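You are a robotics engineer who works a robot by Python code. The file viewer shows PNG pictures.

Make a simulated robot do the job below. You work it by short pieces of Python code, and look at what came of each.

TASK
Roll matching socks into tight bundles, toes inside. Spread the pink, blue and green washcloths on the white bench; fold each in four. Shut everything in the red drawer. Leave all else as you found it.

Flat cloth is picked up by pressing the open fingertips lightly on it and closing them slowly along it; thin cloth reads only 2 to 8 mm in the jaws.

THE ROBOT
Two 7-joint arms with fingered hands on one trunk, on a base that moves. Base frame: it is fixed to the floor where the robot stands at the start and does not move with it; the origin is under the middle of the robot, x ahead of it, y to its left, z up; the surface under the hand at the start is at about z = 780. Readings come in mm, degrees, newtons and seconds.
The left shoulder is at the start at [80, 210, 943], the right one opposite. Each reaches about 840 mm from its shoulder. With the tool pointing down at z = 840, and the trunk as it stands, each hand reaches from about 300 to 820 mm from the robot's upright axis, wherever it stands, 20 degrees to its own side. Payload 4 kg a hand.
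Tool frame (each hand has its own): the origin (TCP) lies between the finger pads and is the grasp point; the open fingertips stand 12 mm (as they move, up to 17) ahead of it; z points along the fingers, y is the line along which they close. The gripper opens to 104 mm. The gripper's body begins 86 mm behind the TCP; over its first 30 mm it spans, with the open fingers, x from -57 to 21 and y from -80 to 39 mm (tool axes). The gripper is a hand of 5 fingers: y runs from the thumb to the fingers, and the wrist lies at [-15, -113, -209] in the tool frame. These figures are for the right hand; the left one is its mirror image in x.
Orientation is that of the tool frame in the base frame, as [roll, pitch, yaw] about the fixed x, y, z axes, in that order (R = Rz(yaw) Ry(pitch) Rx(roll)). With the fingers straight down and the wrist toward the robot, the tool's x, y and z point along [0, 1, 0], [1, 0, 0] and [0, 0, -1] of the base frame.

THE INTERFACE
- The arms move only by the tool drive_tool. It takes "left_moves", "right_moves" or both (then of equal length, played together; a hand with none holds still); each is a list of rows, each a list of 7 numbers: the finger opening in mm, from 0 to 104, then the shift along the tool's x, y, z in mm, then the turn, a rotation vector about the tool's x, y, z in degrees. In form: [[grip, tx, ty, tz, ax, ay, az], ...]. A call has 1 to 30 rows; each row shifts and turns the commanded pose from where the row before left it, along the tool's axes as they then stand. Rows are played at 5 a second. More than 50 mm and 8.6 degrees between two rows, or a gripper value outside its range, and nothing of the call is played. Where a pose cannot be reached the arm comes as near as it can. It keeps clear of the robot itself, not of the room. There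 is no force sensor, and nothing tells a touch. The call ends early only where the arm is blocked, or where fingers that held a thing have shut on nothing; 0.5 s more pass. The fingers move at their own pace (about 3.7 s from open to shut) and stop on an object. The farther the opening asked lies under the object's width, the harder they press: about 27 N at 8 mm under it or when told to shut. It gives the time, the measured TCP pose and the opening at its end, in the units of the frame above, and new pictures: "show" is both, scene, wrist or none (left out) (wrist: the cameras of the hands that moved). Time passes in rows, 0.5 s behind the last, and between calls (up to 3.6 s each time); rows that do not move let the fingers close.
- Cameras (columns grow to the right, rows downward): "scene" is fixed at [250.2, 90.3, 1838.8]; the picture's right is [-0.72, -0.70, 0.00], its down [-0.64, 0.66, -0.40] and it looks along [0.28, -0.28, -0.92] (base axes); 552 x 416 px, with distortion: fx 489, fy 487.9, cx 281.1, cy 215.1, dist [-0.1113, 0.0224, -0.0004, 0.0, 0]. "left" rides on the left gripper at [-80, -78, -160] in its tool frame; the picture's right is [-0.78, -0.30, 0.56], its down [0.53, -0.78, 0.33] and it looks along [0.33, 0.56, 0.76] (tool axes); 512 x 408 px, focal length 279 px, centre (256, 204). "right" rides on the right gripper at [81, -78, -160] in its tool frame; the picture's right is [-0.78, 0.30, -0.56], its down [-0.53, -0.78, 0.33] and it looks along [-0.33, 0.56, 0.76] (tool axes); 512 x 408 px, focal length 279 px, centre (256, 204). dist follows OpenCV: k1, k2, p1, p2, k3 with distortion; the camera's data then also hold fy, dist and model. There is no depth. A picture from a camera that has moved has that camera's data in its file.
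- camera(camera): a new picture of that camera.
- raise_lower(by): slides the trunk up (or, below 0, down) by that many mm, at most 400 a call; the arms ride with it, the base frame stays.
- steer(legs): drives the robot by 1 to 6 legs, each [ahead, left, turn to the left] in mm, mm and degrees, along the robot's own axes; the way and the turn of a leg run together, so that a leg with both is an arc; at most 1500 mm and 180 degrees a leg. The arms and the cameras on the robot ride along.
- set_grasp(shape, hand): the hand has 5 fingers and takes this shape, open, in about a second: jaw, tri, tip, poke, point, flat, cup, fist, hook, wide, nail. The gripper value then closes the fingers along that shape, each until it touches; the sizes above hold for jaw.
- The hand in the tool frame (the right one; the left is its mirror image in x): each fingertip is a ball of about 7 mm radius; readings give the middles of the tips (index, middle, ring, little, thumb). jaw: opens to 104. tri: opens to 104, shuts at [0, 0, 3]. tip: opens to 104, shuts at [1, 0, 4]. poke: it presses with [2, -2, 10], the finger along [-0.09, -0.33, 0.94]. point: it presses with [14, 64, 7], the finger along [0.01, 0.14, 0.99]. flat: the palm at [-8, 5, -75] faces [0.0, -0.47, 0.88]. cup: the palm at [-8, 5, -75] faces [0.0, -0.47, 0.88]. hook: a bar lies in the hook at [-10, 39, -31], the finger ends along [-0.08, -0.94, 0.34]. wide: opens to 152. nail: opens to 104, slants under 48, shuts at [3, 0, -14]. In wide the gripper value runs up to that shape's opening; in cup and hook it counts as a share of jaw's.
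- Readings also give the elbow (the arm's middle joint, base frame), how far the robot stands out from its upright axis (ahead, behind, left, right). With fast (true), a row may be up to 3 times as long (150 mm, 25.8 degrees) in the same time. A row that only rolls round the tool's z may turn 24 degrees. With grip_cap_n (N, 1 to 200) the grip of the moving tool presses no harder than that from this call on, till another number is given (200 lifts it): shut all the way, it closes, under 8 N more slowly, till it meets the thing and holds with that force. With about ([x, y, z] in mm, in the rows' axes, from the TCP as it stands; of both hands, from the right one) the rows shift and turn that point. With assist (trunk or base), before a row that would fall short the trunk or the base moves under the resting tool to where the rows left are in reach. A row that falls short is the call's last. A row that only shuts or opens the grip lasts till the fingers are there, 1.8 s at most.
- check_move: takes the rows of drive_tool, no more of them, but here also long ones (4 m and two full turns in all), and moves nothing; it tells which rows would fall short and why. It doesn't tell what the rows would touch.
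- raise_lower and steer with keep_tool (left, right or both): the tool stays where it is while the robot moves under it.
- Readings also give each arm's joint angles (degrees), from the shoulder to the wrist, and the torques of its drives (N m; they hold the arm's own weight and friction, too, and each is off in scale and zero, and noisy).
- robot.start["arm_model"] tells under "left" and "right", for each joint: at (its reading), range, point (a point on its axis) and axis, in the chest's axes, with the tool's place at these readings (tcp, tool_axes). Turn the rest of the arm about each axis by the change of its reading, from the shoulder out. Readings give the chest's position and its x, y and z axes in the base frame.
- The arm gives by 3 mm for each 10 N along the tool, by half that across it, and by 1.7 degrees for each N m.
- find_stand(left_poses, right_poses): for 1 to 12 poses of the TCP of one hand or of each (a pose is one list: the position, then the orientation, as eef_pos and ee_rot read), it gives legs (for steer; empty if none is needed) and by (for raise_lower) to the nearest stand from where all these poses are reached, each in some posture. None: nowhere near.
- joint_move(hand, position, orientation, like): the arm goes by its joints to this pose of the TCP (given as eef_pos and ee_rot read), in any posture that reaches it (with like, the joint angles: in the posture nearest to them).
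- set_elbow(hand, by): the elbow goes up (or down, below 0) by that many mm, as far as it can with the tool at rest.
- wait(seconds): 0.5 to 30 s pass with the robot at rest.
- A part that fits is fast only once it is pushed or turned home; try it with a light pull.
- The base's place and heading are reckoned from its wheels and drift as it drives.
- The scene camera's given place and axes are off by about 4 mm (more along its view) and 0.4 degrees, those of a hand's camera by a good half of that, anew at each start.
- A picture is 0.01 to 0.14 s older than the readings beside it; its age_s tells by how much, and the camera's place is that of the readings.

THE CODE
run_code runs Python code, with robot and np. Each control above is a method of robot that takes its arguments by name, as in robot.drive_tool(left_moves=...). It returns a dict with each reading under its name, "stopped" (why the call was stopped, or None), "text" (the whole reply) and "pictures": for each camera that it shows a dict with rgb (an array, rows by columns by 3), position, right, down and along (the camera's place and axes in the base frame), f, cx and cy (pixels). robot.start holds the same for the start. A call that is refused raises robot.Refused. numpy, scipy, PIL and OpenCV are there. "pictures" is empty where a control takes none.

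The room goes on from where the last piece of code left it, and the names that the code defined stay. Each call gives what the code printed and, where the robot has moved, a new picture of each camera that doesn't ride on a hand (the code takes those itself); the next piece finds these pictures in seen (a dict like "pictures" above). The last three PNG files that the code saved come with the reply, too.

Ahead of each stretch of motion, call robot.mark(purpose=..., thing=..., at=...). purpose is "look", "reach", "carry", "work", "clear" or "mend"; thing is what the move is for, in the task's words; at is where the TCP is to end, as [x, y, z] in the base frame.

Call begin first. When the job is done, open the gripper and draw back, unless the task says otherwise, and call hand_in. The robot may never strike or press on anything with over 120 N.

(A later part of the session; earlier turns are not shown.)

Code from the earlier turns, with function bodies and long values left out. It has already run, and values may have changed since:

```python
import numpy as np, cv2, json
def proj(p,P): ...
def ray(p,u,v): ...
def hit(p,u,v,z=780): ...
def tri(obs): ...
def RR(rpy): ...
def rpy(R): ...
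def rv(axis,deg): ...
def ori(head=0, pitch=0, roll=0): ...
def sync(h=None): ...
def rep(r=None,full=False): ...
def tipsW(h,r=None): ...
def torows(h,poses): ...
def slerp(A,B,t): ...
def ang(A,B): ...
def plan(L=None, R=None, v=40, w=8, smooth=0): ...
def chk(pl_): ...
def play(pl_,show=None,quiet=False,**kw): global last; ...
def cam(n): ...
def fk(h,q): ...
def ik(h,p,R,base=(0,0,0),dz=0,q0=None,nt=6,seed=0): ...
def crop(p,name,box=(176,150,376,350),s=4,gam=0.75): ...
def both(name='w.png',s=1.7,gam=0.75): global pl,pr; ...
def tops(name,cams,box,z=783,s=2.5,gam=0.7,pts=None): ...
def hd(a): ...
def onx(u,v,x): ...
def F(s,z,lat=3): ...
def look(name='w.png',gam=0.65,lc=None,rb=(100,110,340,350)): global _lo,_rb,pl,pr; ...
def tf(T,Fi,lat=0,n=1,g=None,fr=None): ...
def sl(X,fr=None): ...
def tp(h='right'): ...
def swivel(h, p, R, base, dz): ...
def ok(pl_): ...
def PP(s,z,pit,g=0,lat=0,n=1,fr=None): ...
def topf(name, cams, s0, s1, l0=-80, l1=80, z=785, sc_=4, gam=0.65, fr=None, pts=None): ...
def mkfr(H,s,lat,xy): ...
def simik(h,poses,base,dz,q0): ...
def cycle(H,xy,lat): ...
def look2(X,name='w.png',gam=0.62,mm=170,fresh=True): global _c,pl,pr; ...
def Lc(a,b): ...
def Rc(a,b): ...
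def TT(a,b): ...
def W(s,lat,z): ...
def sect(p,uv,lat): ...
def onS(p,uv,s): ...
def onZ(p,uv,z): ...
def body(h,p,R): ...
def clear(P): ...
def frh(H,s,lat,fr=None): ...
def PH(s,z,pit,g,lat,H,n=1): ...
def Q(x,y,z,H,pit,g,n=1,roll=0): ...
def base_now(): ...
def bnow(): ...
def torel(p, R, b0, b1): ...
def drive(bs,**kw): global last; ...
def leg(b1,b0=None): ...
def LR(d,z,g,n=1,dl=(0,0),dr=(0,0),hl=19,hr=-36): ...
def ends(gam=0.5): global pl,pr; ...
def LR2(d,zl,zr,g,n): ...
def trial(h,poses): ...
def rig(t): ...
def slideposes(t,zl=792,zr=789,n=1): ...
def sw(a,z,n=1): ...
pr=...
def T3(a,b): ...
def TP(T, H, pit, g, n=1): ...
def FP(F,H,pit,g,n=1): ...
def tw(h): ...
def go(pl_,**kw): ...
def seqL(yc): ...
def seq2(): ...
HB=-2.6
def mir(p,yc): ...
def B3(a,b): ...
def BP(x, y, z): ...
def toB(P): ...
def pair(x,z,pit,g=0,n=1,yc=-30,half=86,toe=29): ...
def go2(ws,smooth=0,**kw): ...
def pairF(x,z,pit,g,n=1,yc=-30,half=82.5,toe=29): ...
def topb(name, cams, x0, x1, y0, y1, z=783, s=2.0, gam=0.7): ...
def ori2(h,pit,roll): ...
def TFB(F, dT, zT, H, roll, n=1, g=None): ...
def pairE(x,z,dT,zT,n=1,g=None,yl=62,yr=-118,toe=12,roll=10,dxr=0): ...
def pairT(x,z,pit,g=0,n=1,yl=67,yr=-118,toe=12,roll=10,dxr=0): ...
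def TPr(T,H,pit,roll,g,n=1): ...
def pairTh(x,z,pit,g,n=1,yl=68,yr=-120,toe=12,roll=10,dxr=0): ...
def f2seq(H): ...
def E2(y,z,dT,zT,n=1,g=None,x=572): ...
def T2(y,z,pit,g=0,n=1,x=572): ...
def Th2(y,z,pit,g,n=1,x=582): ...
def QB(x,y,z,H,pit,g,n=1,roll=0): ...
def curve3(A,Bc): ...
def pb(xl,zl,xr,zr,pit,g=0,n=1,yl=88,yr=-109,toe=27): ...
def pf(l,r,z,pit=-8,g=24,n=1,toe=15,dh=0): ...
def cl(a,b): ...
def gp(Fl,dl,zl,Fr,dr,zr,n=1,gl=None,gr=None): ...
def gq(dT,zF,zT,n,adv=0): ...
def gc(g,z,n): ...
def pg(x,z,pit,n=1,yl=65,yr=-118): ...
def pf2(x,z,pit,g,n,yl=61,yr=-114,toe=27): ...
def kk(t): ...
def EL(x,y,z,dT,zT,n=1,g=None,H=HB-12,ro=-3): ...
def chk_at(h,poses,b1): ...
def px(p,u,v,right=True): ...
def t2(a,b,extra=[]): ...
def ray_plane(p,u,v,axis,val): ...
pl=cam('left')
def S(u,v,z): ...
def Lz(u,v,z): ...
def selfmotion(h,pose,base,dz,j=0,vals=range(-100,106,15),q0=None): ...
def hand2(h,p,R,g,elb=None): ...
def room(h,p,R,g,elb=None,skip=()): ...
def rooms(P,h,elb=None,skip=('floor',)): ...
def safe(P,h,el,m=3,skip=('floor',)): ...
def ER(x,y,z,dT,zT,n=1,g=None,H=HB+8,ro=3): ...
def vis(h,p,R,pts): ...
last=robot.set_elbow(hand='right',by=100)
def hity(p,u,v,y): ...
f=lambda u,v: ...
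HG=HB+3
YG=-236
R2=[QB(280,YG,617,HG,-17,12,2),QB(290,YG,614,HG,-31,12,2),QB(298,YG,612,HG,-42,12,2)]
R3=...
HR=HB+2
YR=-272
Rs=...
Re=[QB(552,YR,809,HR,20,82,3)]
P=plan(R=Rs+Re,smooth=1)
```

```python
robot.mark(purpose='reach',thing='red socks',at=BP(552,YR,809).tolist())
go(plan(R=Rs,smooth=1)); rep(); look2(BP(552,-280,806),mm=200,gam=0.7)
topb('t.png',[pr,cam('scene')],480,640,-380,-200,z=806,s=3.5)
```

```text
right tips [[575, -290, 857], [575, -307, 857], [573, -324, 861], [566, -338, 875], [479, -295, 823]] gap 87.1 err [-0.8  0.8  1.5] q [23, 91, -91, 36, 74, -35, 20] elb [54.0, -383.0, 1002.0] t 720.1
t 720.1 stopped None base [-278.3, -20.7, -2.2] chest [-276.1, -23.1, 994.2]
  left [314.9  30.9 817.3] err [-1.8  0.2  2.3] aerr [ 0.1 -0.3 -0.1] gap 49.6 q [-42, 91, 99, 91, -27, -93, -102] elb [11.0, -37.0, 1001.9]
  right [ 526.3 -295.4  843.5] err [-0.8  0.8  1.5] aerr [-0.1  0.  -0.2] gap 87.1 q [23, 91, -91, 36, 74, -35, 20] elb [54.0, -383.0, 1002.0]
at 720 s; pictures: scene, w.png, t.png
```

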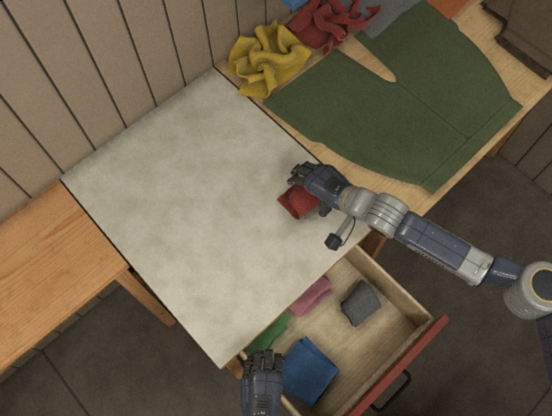

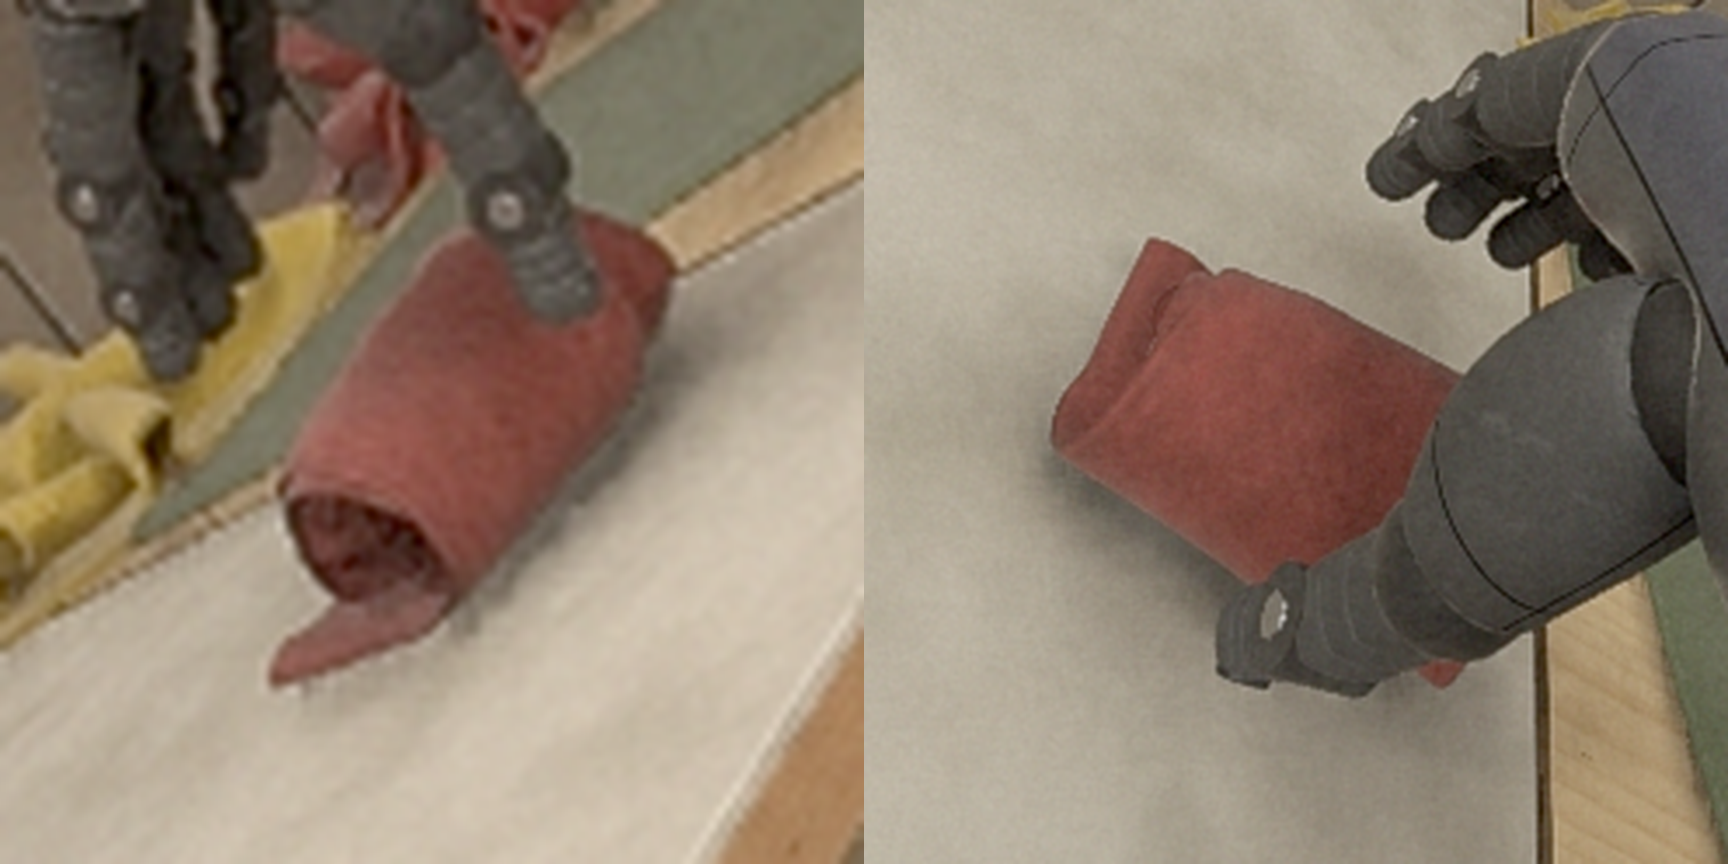

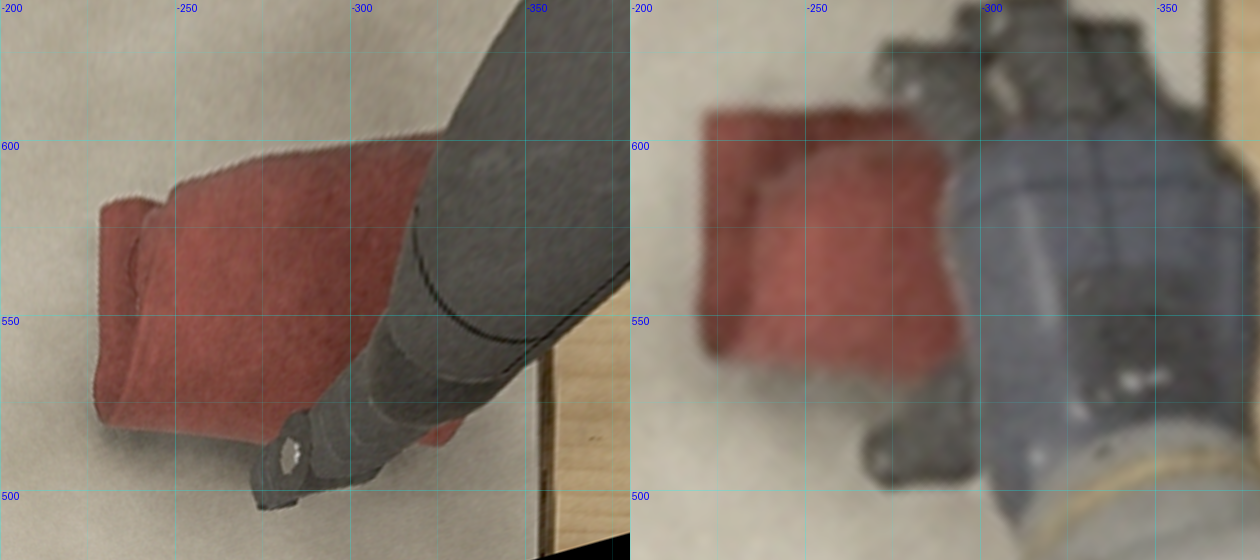

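```python
YR=-274
P=plan(R=[QB(549,YR,820,HR,20,84,2),QB(554,YR,808,HR,20,76,2),QB(554,YR,808,HR,20,12,12)])
safe(P,'right',np.array(last['right_elbow']),m=1); go(P,grip_cap_n=8); rep(full=True); look2(BP(552,-280,806),mm=200,gam=0.7)
```

```text
room (3, 'thumb', 'slab')
   right tips [[559, -292, 812], [558, -309, 813], [554, -325, 814], [551, -339, 826], [528, -297, 802]] gap 21.4 err [-1.2  1.3  1.2] q [19, 87, -89, 28, 76, -32, 15] elb [63.0, -364.0, 979.9] t 725.5
t 725.5 stopped None base [-278.3, -20.7, -2.2] chest [-276.3, -23.1, 994.2]
  left [314.9  30.9 817.3] err [-1.8  0.2  2.3] aerr [ 0.1 -0.3 -0.1] gap 49.6 q [-42, 91, 99, 91, -27, -93, -102] elb [11.0, -37.0, 1001.0]
    tips [[-5.7, 31.9, 4.0], [10.7, 31.4, 3.9], [28.2, 33.2, 0.4], [42.4, 35.7, -12.4], [0.1, -33.4, 2.6]] tau [-0.39, 13.54, -4.78, 0.33, 1.18, -0.27, 0.01]
  right [ 539.8 -297.5  809.2] err [-1.2  1.3  1.2] aerr [-0.1  0.  -0.2] gap 21.4 q [19, 87, -89, 28, 76, -32, 15] elb [63.0, -364.0, 979.9]
    tips [[6.1, 19.0, 4.3], [-11.0, 18.0, 3.0], [-27.6, 15.6, 0.8], [-41.7, 16.4, -11.8], [0.1, -13.6, 2.8]] tau [-0.14, 16.94, 3.19, 0.27, -0.12, 0.73, 0.05]
at 726 s; pictures: scene, w.png
```

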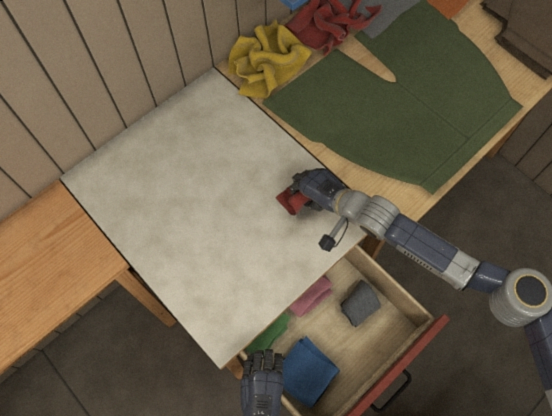

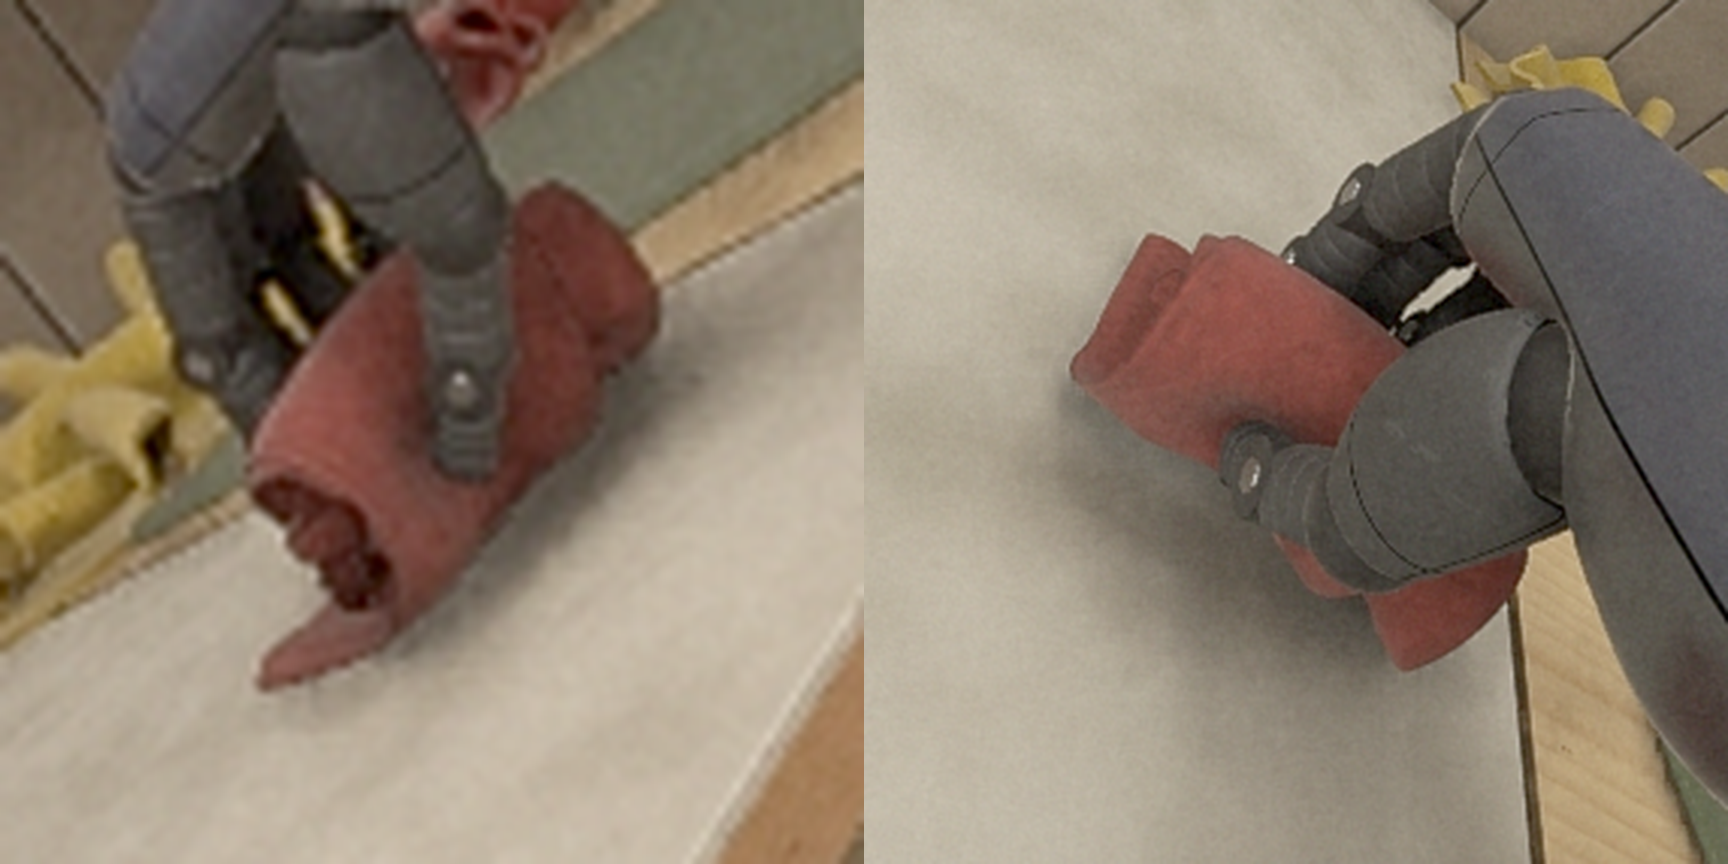

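```python
robot.mark(purpose='carry',thing='red socks',at=BP(275,-132,612).tolist())
YD=-132; HD=HB+4
Rs=[QB(551,YR,830,HR,20,10,2),QB(525,-258,880,HR,19,10,2),QB(430,-195,896,HD,17,10,3),QB(350,-145,878,HD,15,10,3),QB(328,YD,810,HD,13,10,3),QB(328,YD,745,HD,13,10,3)]
P=plan(R=Rs,smooth=1); print(clear(P)); safe(P,'right',np.array([-20,-400,960])); assert min(clear(P))>25
go(P,grip_cap_n=8); rep(); look2(BP(325,-140,700),mm=240,gam=0.7); both('g.png')
```

```text
[210, 211, 211, 207, 195, 181, 171, 161, 149, 140, 129, 118, 110, 104, 101, 101]
room (25, 'thumb', 'slab')
   right tips [[338, -139, 745], [339, -156, 745], [336, -173, 747], [334, -187, 761], [308, -144, 740]] gap 20.2 err [-0.7  1.2  0.2] q [32, 90, -104, 94, 37, -56, 80] elb [27.0, -422.0, 999.0] t 729.8
t 729.8 stopped None base [-278.3, -20.7, -2.2] chest [-276.6, -22.9, 994.2]
  left [314.9  31.  817.2] err [-1.8  0.3  2.2] aerr [ 0.1 -0.3 -0.1] gap 49.6 q [-42, 91, 99, 91, -27, -93, -102] elb [12.0, -37.0, 1001.0]
  right [ 321.  -145.5  745.2] err [-0.7  1.2  0.2] aerr [-0.1 -0.2 -0.1] gap 20.2 q [32, 90, -104, 94, 37, -56, 80] elb [27.0, -422.0, 999.0]
at 730 s; pictures: scene, w.png, g.png
```

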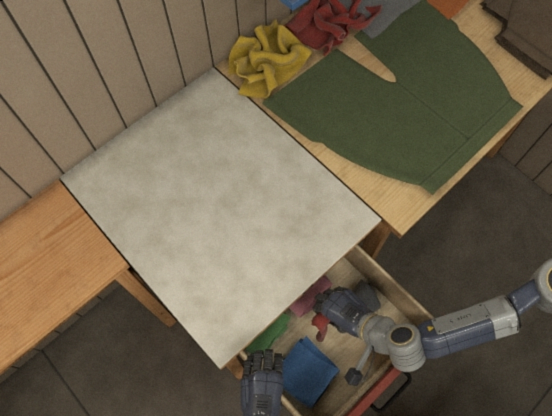

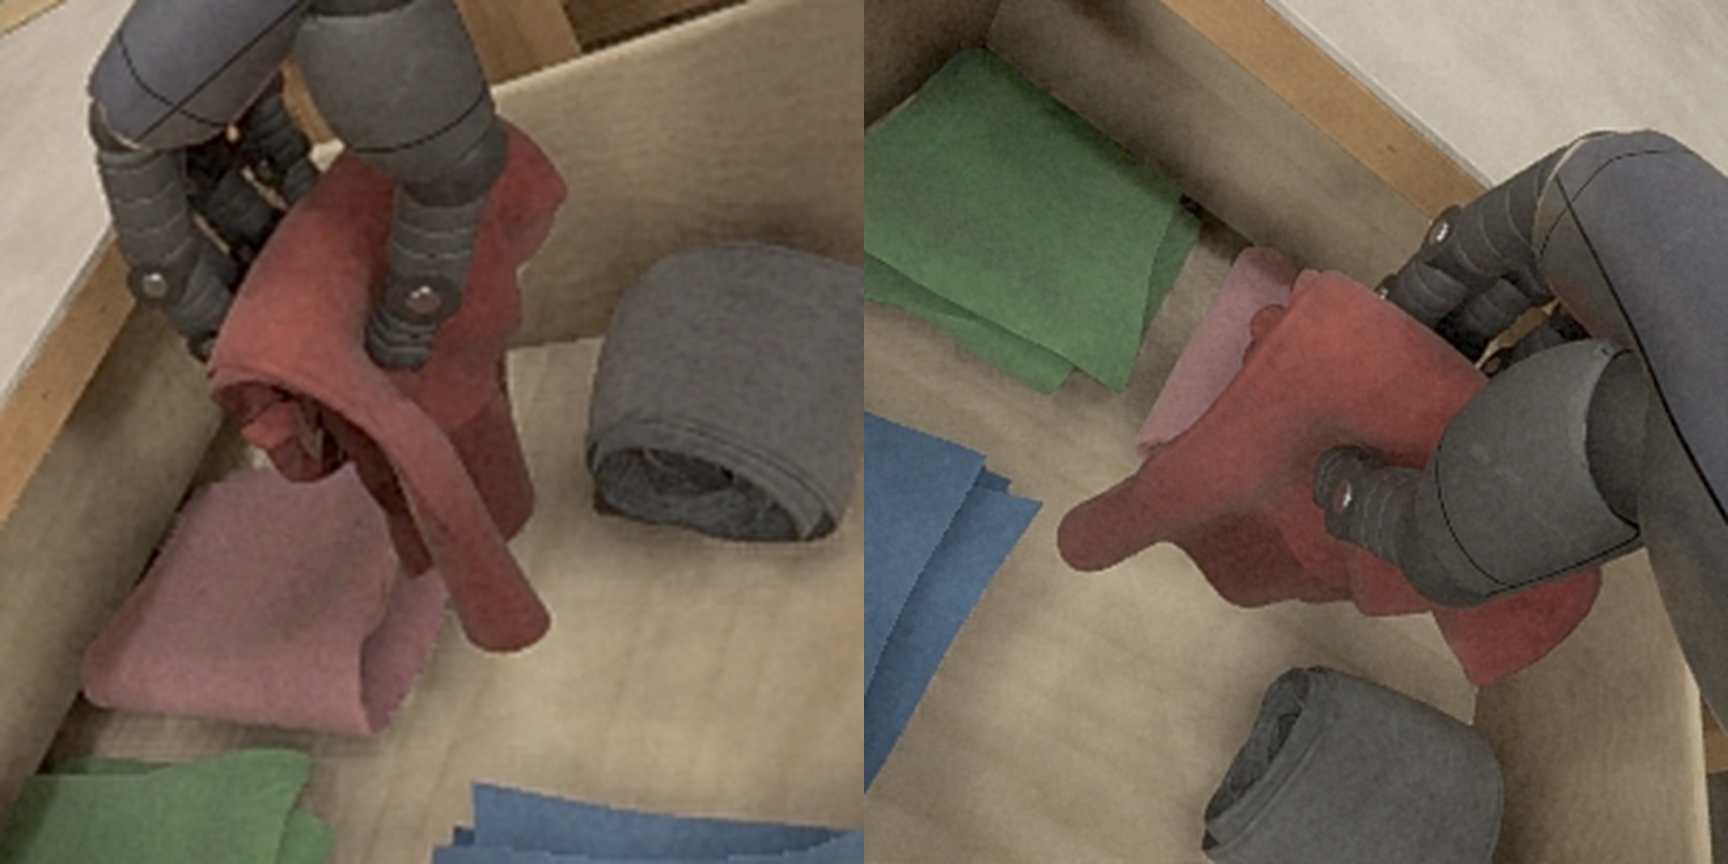

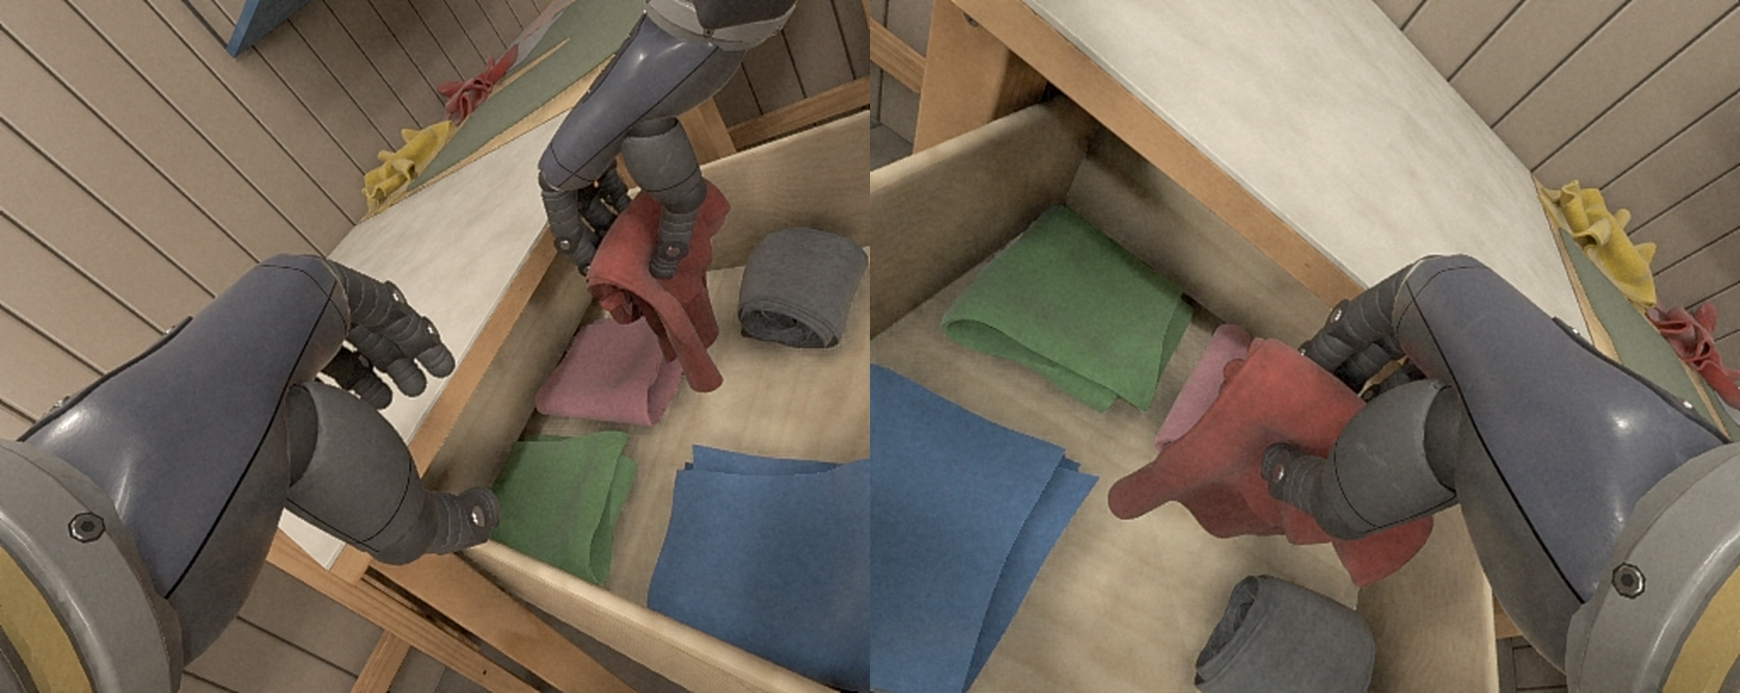

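```python
for a,b in(((510,652),(1065,555)),((530,510),(1245,603)),((518,265),(1478,685)),((567,190),(1598,585)),((212,375),(1302,272)),((300,480),(1255,345))):
    X,e=T3(a,b); print(np.round(toB(X)),e)
```

```text
[304. -94. 664.] 3.4
[ 318. -151.  657.] 0.7
[ 316. -209.  701.] 7.3
[ 293. -173.  761.] 21.5
[329. -89. 775.] 2.8
[337. -98. 732.] 3.3
at 730 s; pictures: none, as the robot has not moved
```

```python
HD=HB-6; YD=-128
Rs=[QB(322,YD,700,HB-2,14,10,2),QB(319,YD,667,HD,14,10,2)]
R2=[QB(300,YD,657,HD,10,10,2),QB(283,YD,644,HD,5,10,2),QB(270,YD-1,629,HD,-1,10,2)]
R3=[QB(259,YD-2,617,HD,-7,10,2)]
R4=[QB(248,-134,615,HD+2,-17,10,2),QB(238,-137,613,HD+4,-27,10,2),QB(232,-138,612,HD+5,-35,10,2)]
P=plan(R=Rs+R2+R3+R4,v=30); print(ok(P),clear(P),rooms(P,'right',np.array([0,-400,930])))
P=plan(R=Rs+R2,v=30); safe(P,'right',np.array([0,-400,920])); go(P); rep(); look2(BP(285,-140,610),mm=200,gam=0.7)
```

```text
True [98, 97, 97, 93, 98, 102, 104, 106, 106, 106, 105, 104, 100, 97, 93, 89, 86, 82] [(34, 'fing', 'slab'), (41, 'fing', 'slab'), (43, 'knuck', 'slab'), (38, 'flange', 'panel'), (36, 'flange', 'panel'), (31, 'flange', 'panel'), (28, 'flange', 'panel'), (25, 'flange', 'panel'), (24, 'flange', 'panel'), (23, 'flange', 'panel'), (24, 'flange', 'panel'), (25, 'flange', 'panel'), (35, 'flange', 'panel'), (39, 'thumb', 'infront'), (40, 'thumb', 'infront'), (42, 'thumb', 'infront'), (44, 'thumb', 'infront'), (47, 'thumb', 'infront')]
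room (23, 'flange', 'panel')
   right tips [[280, -136, 626], [279, -153, 625], [273, -169, 629], [272, -184, 642], [249, -138, 629]] gap 19.1 err [-0.9  1.6  1.1] q [28, 78, -110, 89, 39, -63, 88] elb [38.0, -399.0, 941.0] t 732.7
t 732.7 stopped None base [-278.3, -20.7, -2.2] chest [-276.6, -22.9, 994.6]
  left [314.9  31.1 817. ] err [-1.8  0.4  2. ] aerr [ 0.  -0.2 -0.1] gap 49.6 q [-42, 91, 99, 91, -27, -93, -102] elb [12.0, -37.0, 1001.0]
  right [ 263.  -139.5  630.1] err [-0.9  1.6  1.1] aerr [-0.  -0.3  0.1] gap 19.1 q [28, 78, -110, 89, 39, -63, 88] elb [38.0, -399.0, 941.0]
at 733 s; pictures: scene, w.png
```

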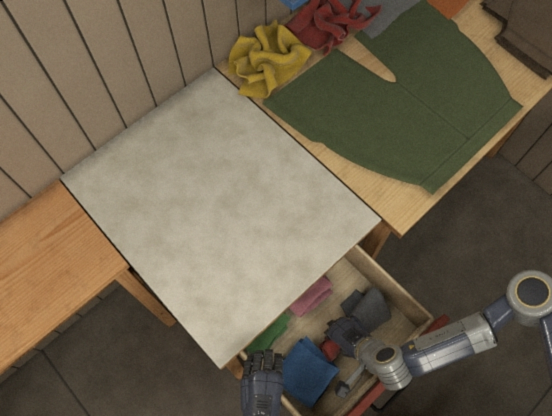

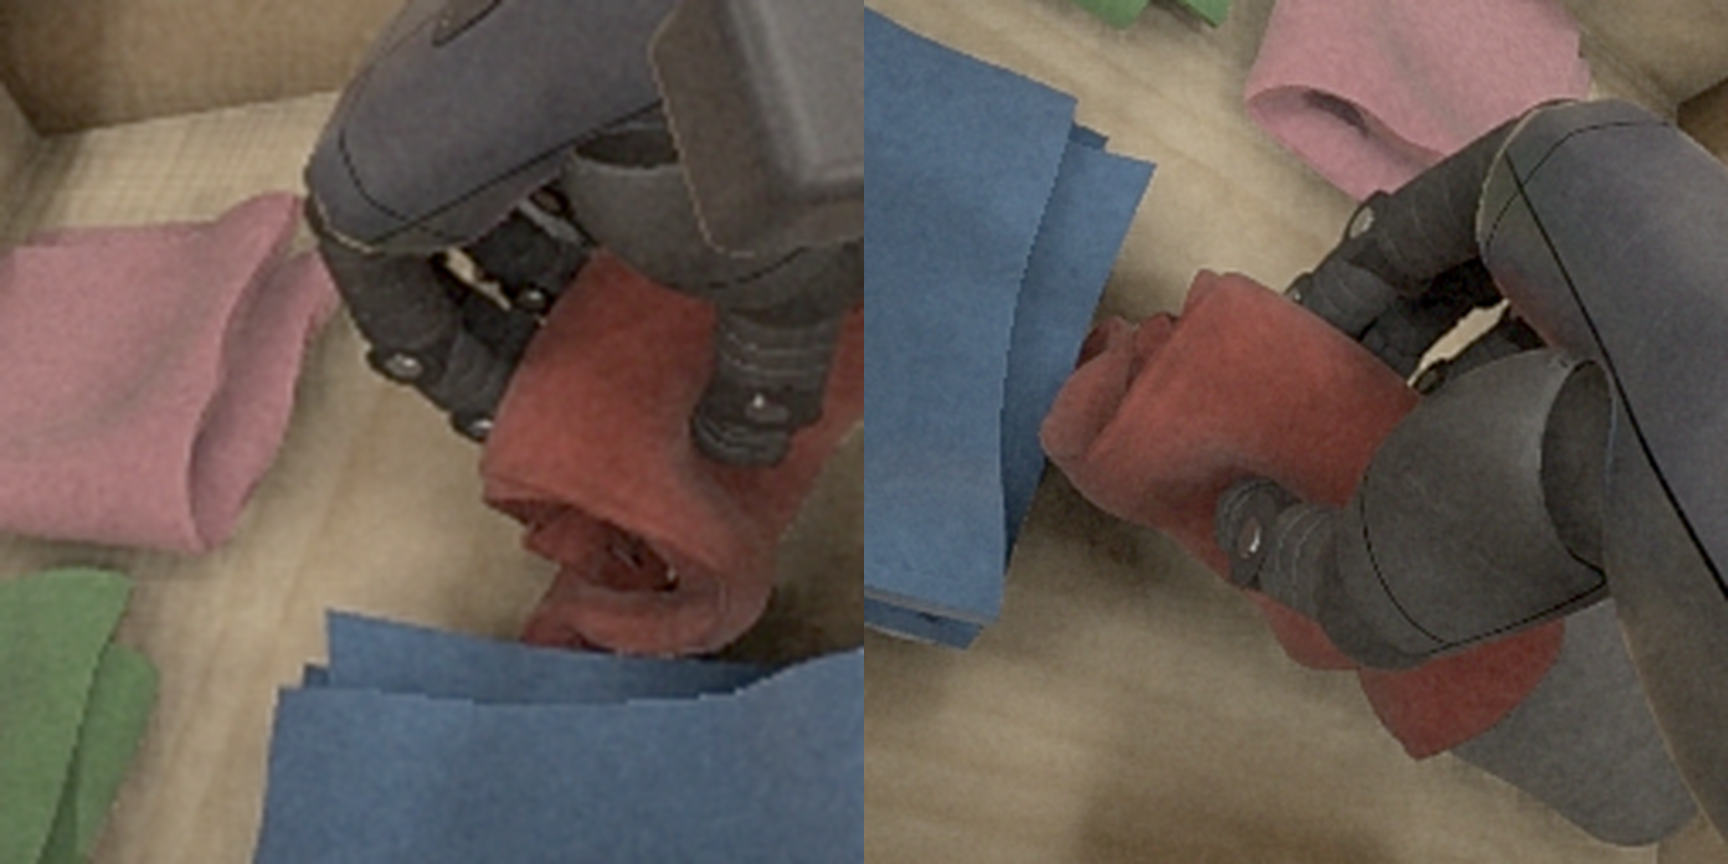

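```python
sc=cam('scene'); crop(sc,None,(300,255,430,385),7,0.6).save('s.png'); both('g.png')
topb('t.png',[pr,sc],160,440,-330,-70,z=605,s=2.5)
```

```text
at 734 s; pictures: s.png, g.png, t.png
```

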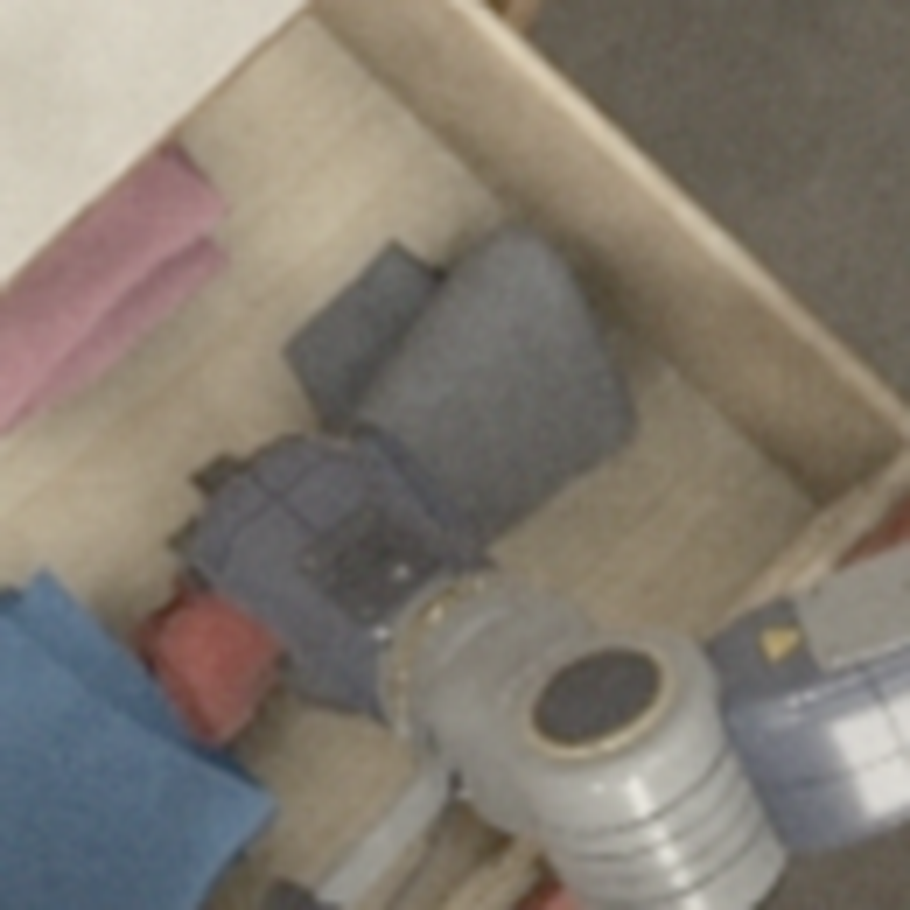

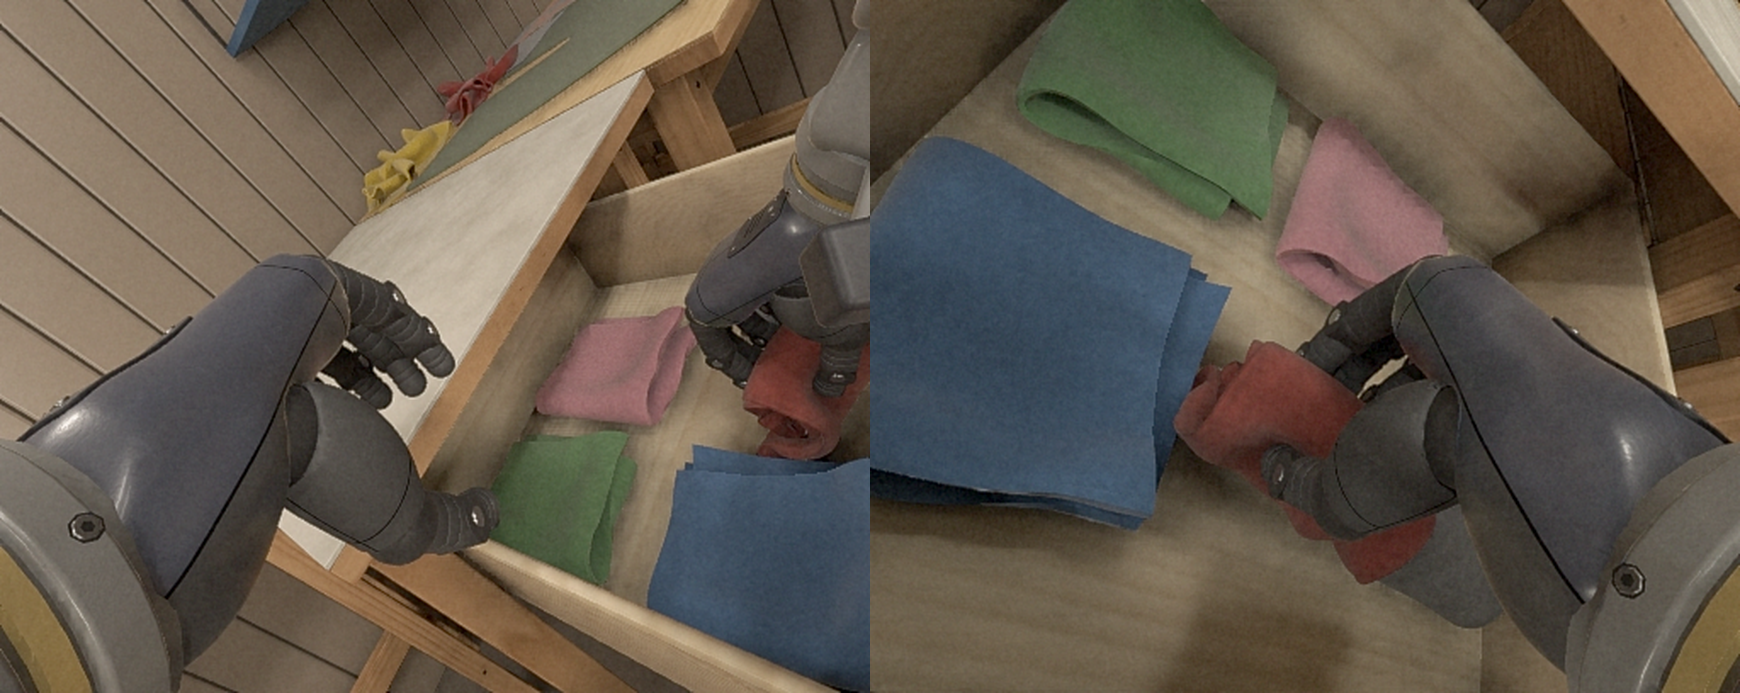

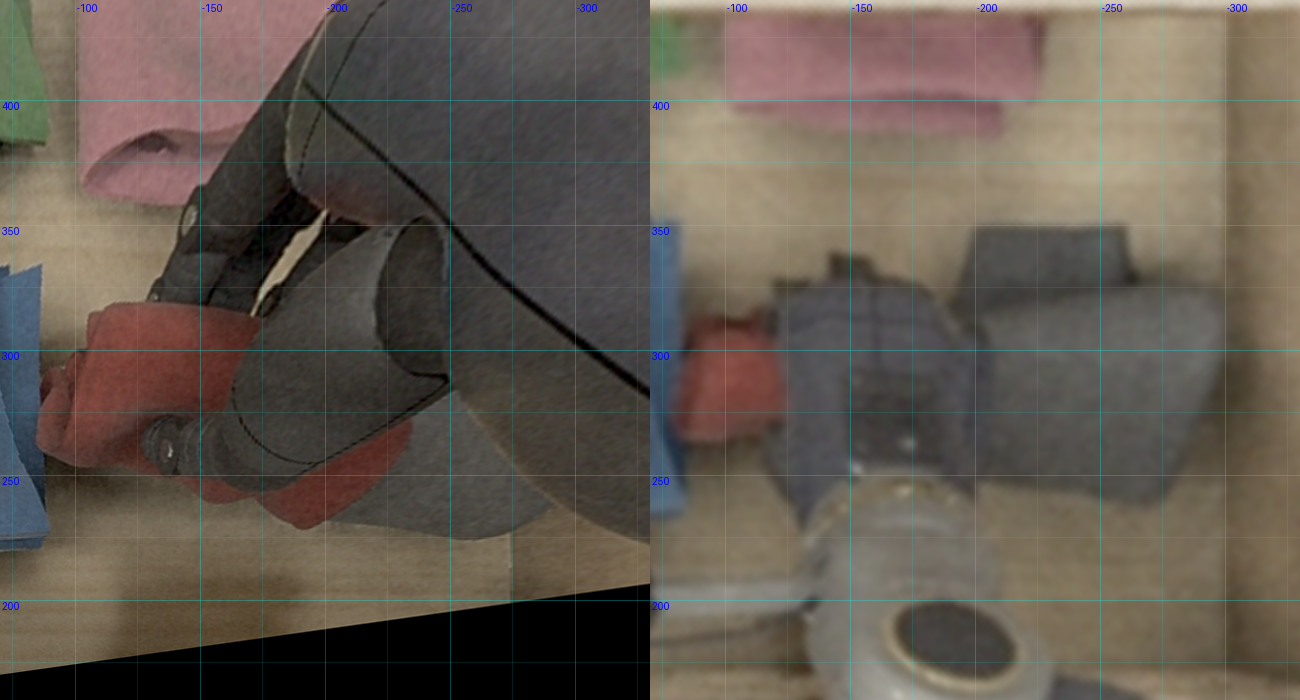

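```python
look2(BP(280,-105,600),mm=110,gam=0.55)
```

```text
at 734 s; pictures: w.png
```

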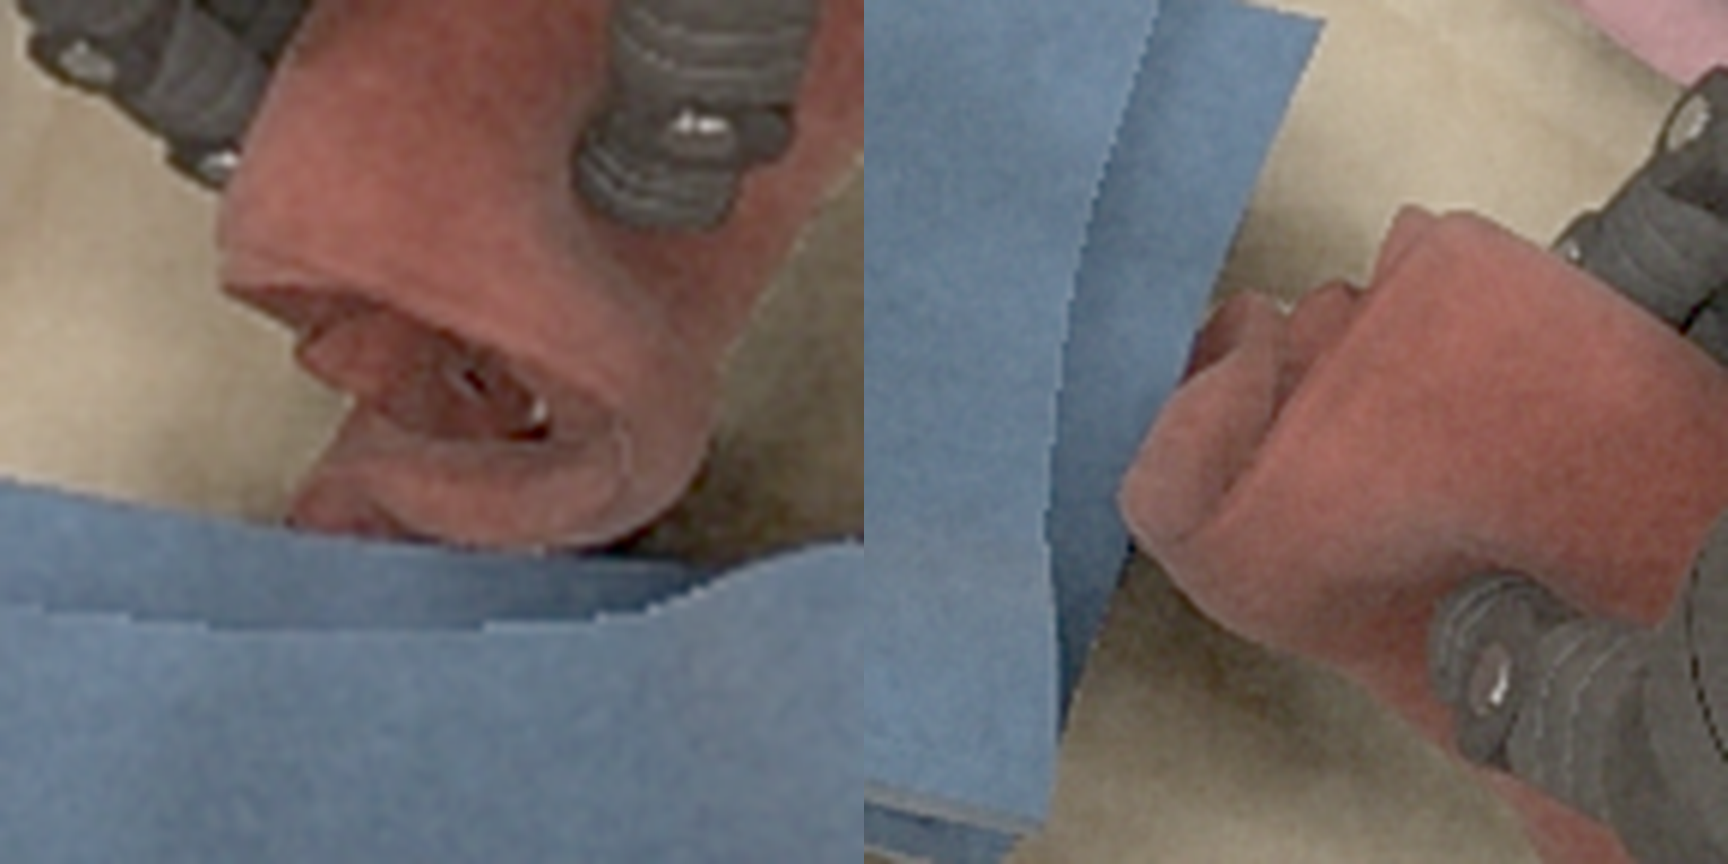

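```python
for a,b in(((300,490),(1245,297)),((580,540),(1122,500)),((298,350),(1335,283)),((222,285),(1405,208))):
    X,e=T3(a,b); print(np.round(toB(X)),e)
print([np.round(hity(pl,*Lc(*a),-100)) for a in((540,435),(440,440),(700,450))])
```

```text
[291. -89. 609.] 1.8
[259. -81. 619.] 1.4
[281. -88. 643.] 2.2
[286. -89. 655.] 2.1
[array([ 268., -100.,  612.]), array([ 280., -100.,  609.]), array([ 253., -100.,  612.])]
at 734 s; pictures: none, as the robot has not moved
```

```python
P=plan(R=[QB(264,-131,623,HD,-3,10,2),QB(262,-132,613,HD+1,-5,10,2)]); safe(P,'right',np.array([20,-400,920])); go(P); rep(); look2(BP(280,-110,600),mm=130,gam=0.55)
sc=cam('scene'); crop(sc,None,(300,255,430,385),7,0.6).save('s.png')
```

```text
room (21, 'flange', 'panel')
   right tips [[272, -139, 608], [270, -157, 609], [265, -172, 611], [266, -187, 624], [240, -142, 613]] gap 19.1 err [-0.8  0.7  0.3] q [28, 77, -110, 87, 43, -62, 84] elb [36.0, -400.0, 934.0] t 735.2
t 735.2 stopped None base [-278.3, -20.7, -2.2] chest [-276.7, -22.9, 994.6]
  left [314.8  31.1 817.3] err [-1.9  0.4  2.3] aerr [ 0.1 -0.3 -0.1] gap 49.6 q [-42, 91, 99, 91, -27, -93, -102] elb [12.0, -37.0, 1002.0]
  right [ 254.9 -143.   613.3] err [-0.8  0.7  0.3] aerr [-0.2 -0.3 -0.3] gap 19.1 q [28, 77, -110, 87, 43, -62, 84] elb [36.0, -400.0, 934.0]
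at 735 s; pictures: scene, w.png, s.png
```

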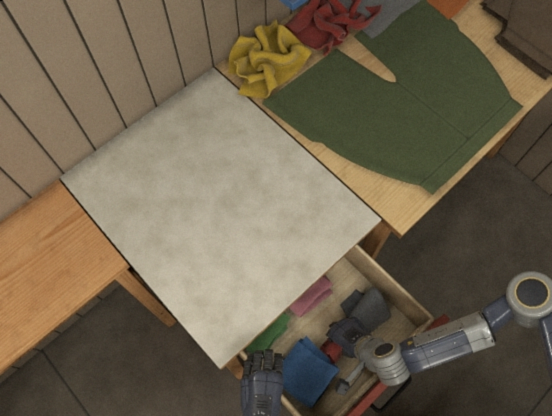

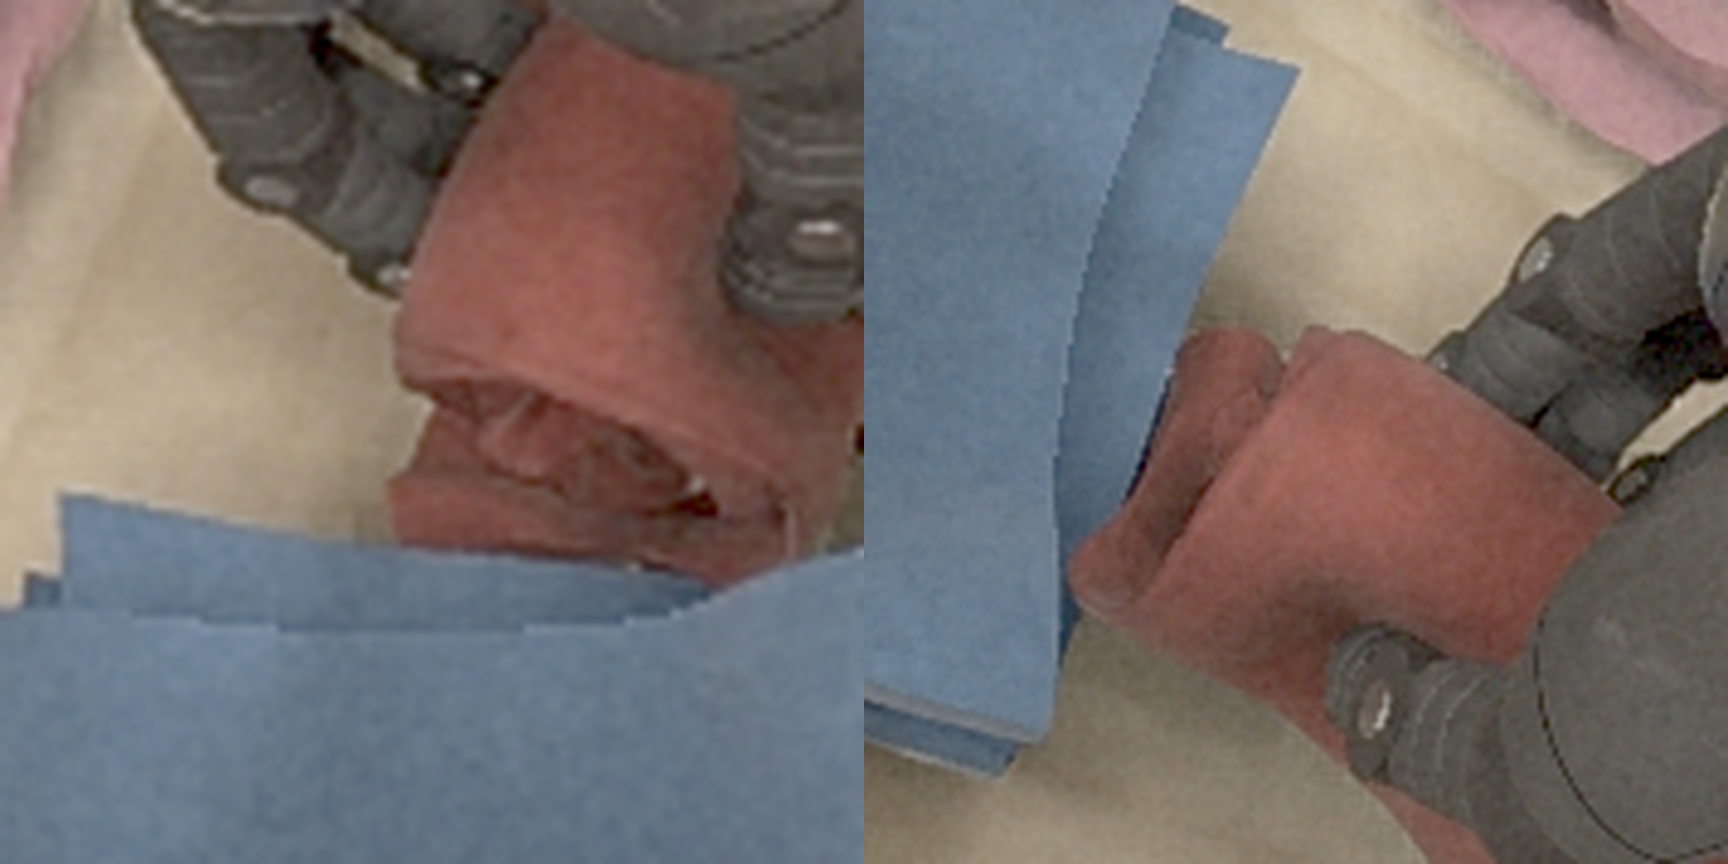

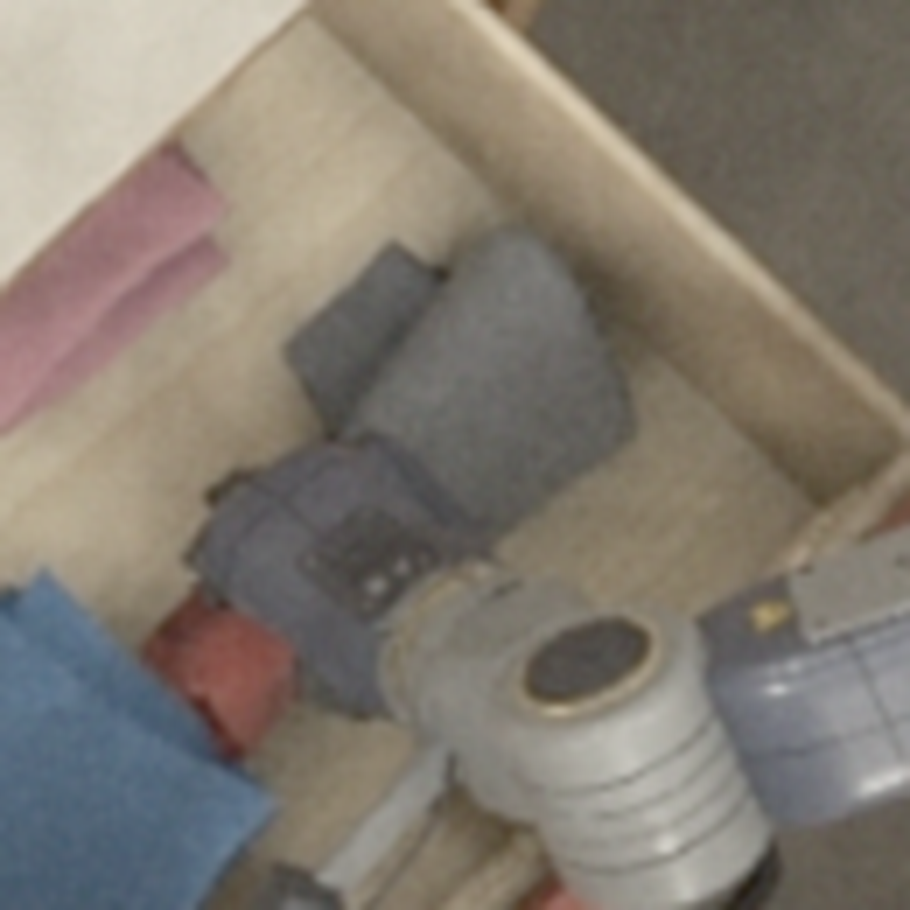

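```python
robot.mark(purpose='clear',thing='red socks',at=BP(275,-140,690).tolist())
Rs=[QB(266,-132,613,HD+2,-13,10,2),QB(267,-132,615,HD+2,-14,40,5),QB(267,-132,618,HD+2,-12,66,5),QB(270,-133,640,HD+2,-10,74,2),QB(275,-140,690,HD+3,-6,74,2)]
P=plan(R=Rs); safe(P,'right',np.array([20,-400,920])); print(clear(P)); go(P); rep(); look2(BP(270,-170,600),mm=220,gam=0.6)
sc=cam('scene'); crop(sc,None,(300,255,430,385),7,0.6).save('s.png'); both('g.png')
```

```text
room (35, 'flange', 'panel')
[101, 92, 91, 91, 90, 89, 89, 89, 90, 91, 91, 92, 92, 92, 94, 95]
   right tips [[311, -149, 681], [309, -166, 682], [309, -184, 685], [310, -199, 698], [223, -148, 692]] gap 75.8 err [-0.9  1.2  0.4] q [30, 87, -104, 90, 56, -64, 74] elb [34.0, -413.0, 983.0] t 738.9
t 738.9 stopped None base [-278.3, -20.7, -2.2] chest [-276.7, -22.9, 994.3]
  left [314.9  31.  817.3] err [-1.8  0.3  2.3] aerr [ 0.  -0.2 -0.1] gap 49.6 q [-42, 91, 99, 91, -27, -93, -102] elb [12.0, -37.0, 1001.0]
  right [ 267.5 -151.1  690.4] err [-0.9  1.2  0.4] aerr [ 0.1  0.1 -0.1] gap 75.8 q [30, 87, -104, 90, 56, -64, 74] elb [34.0, -413.0, 983.0]
at 739 s; pictures: scene, w.png, s.png, g.png
```

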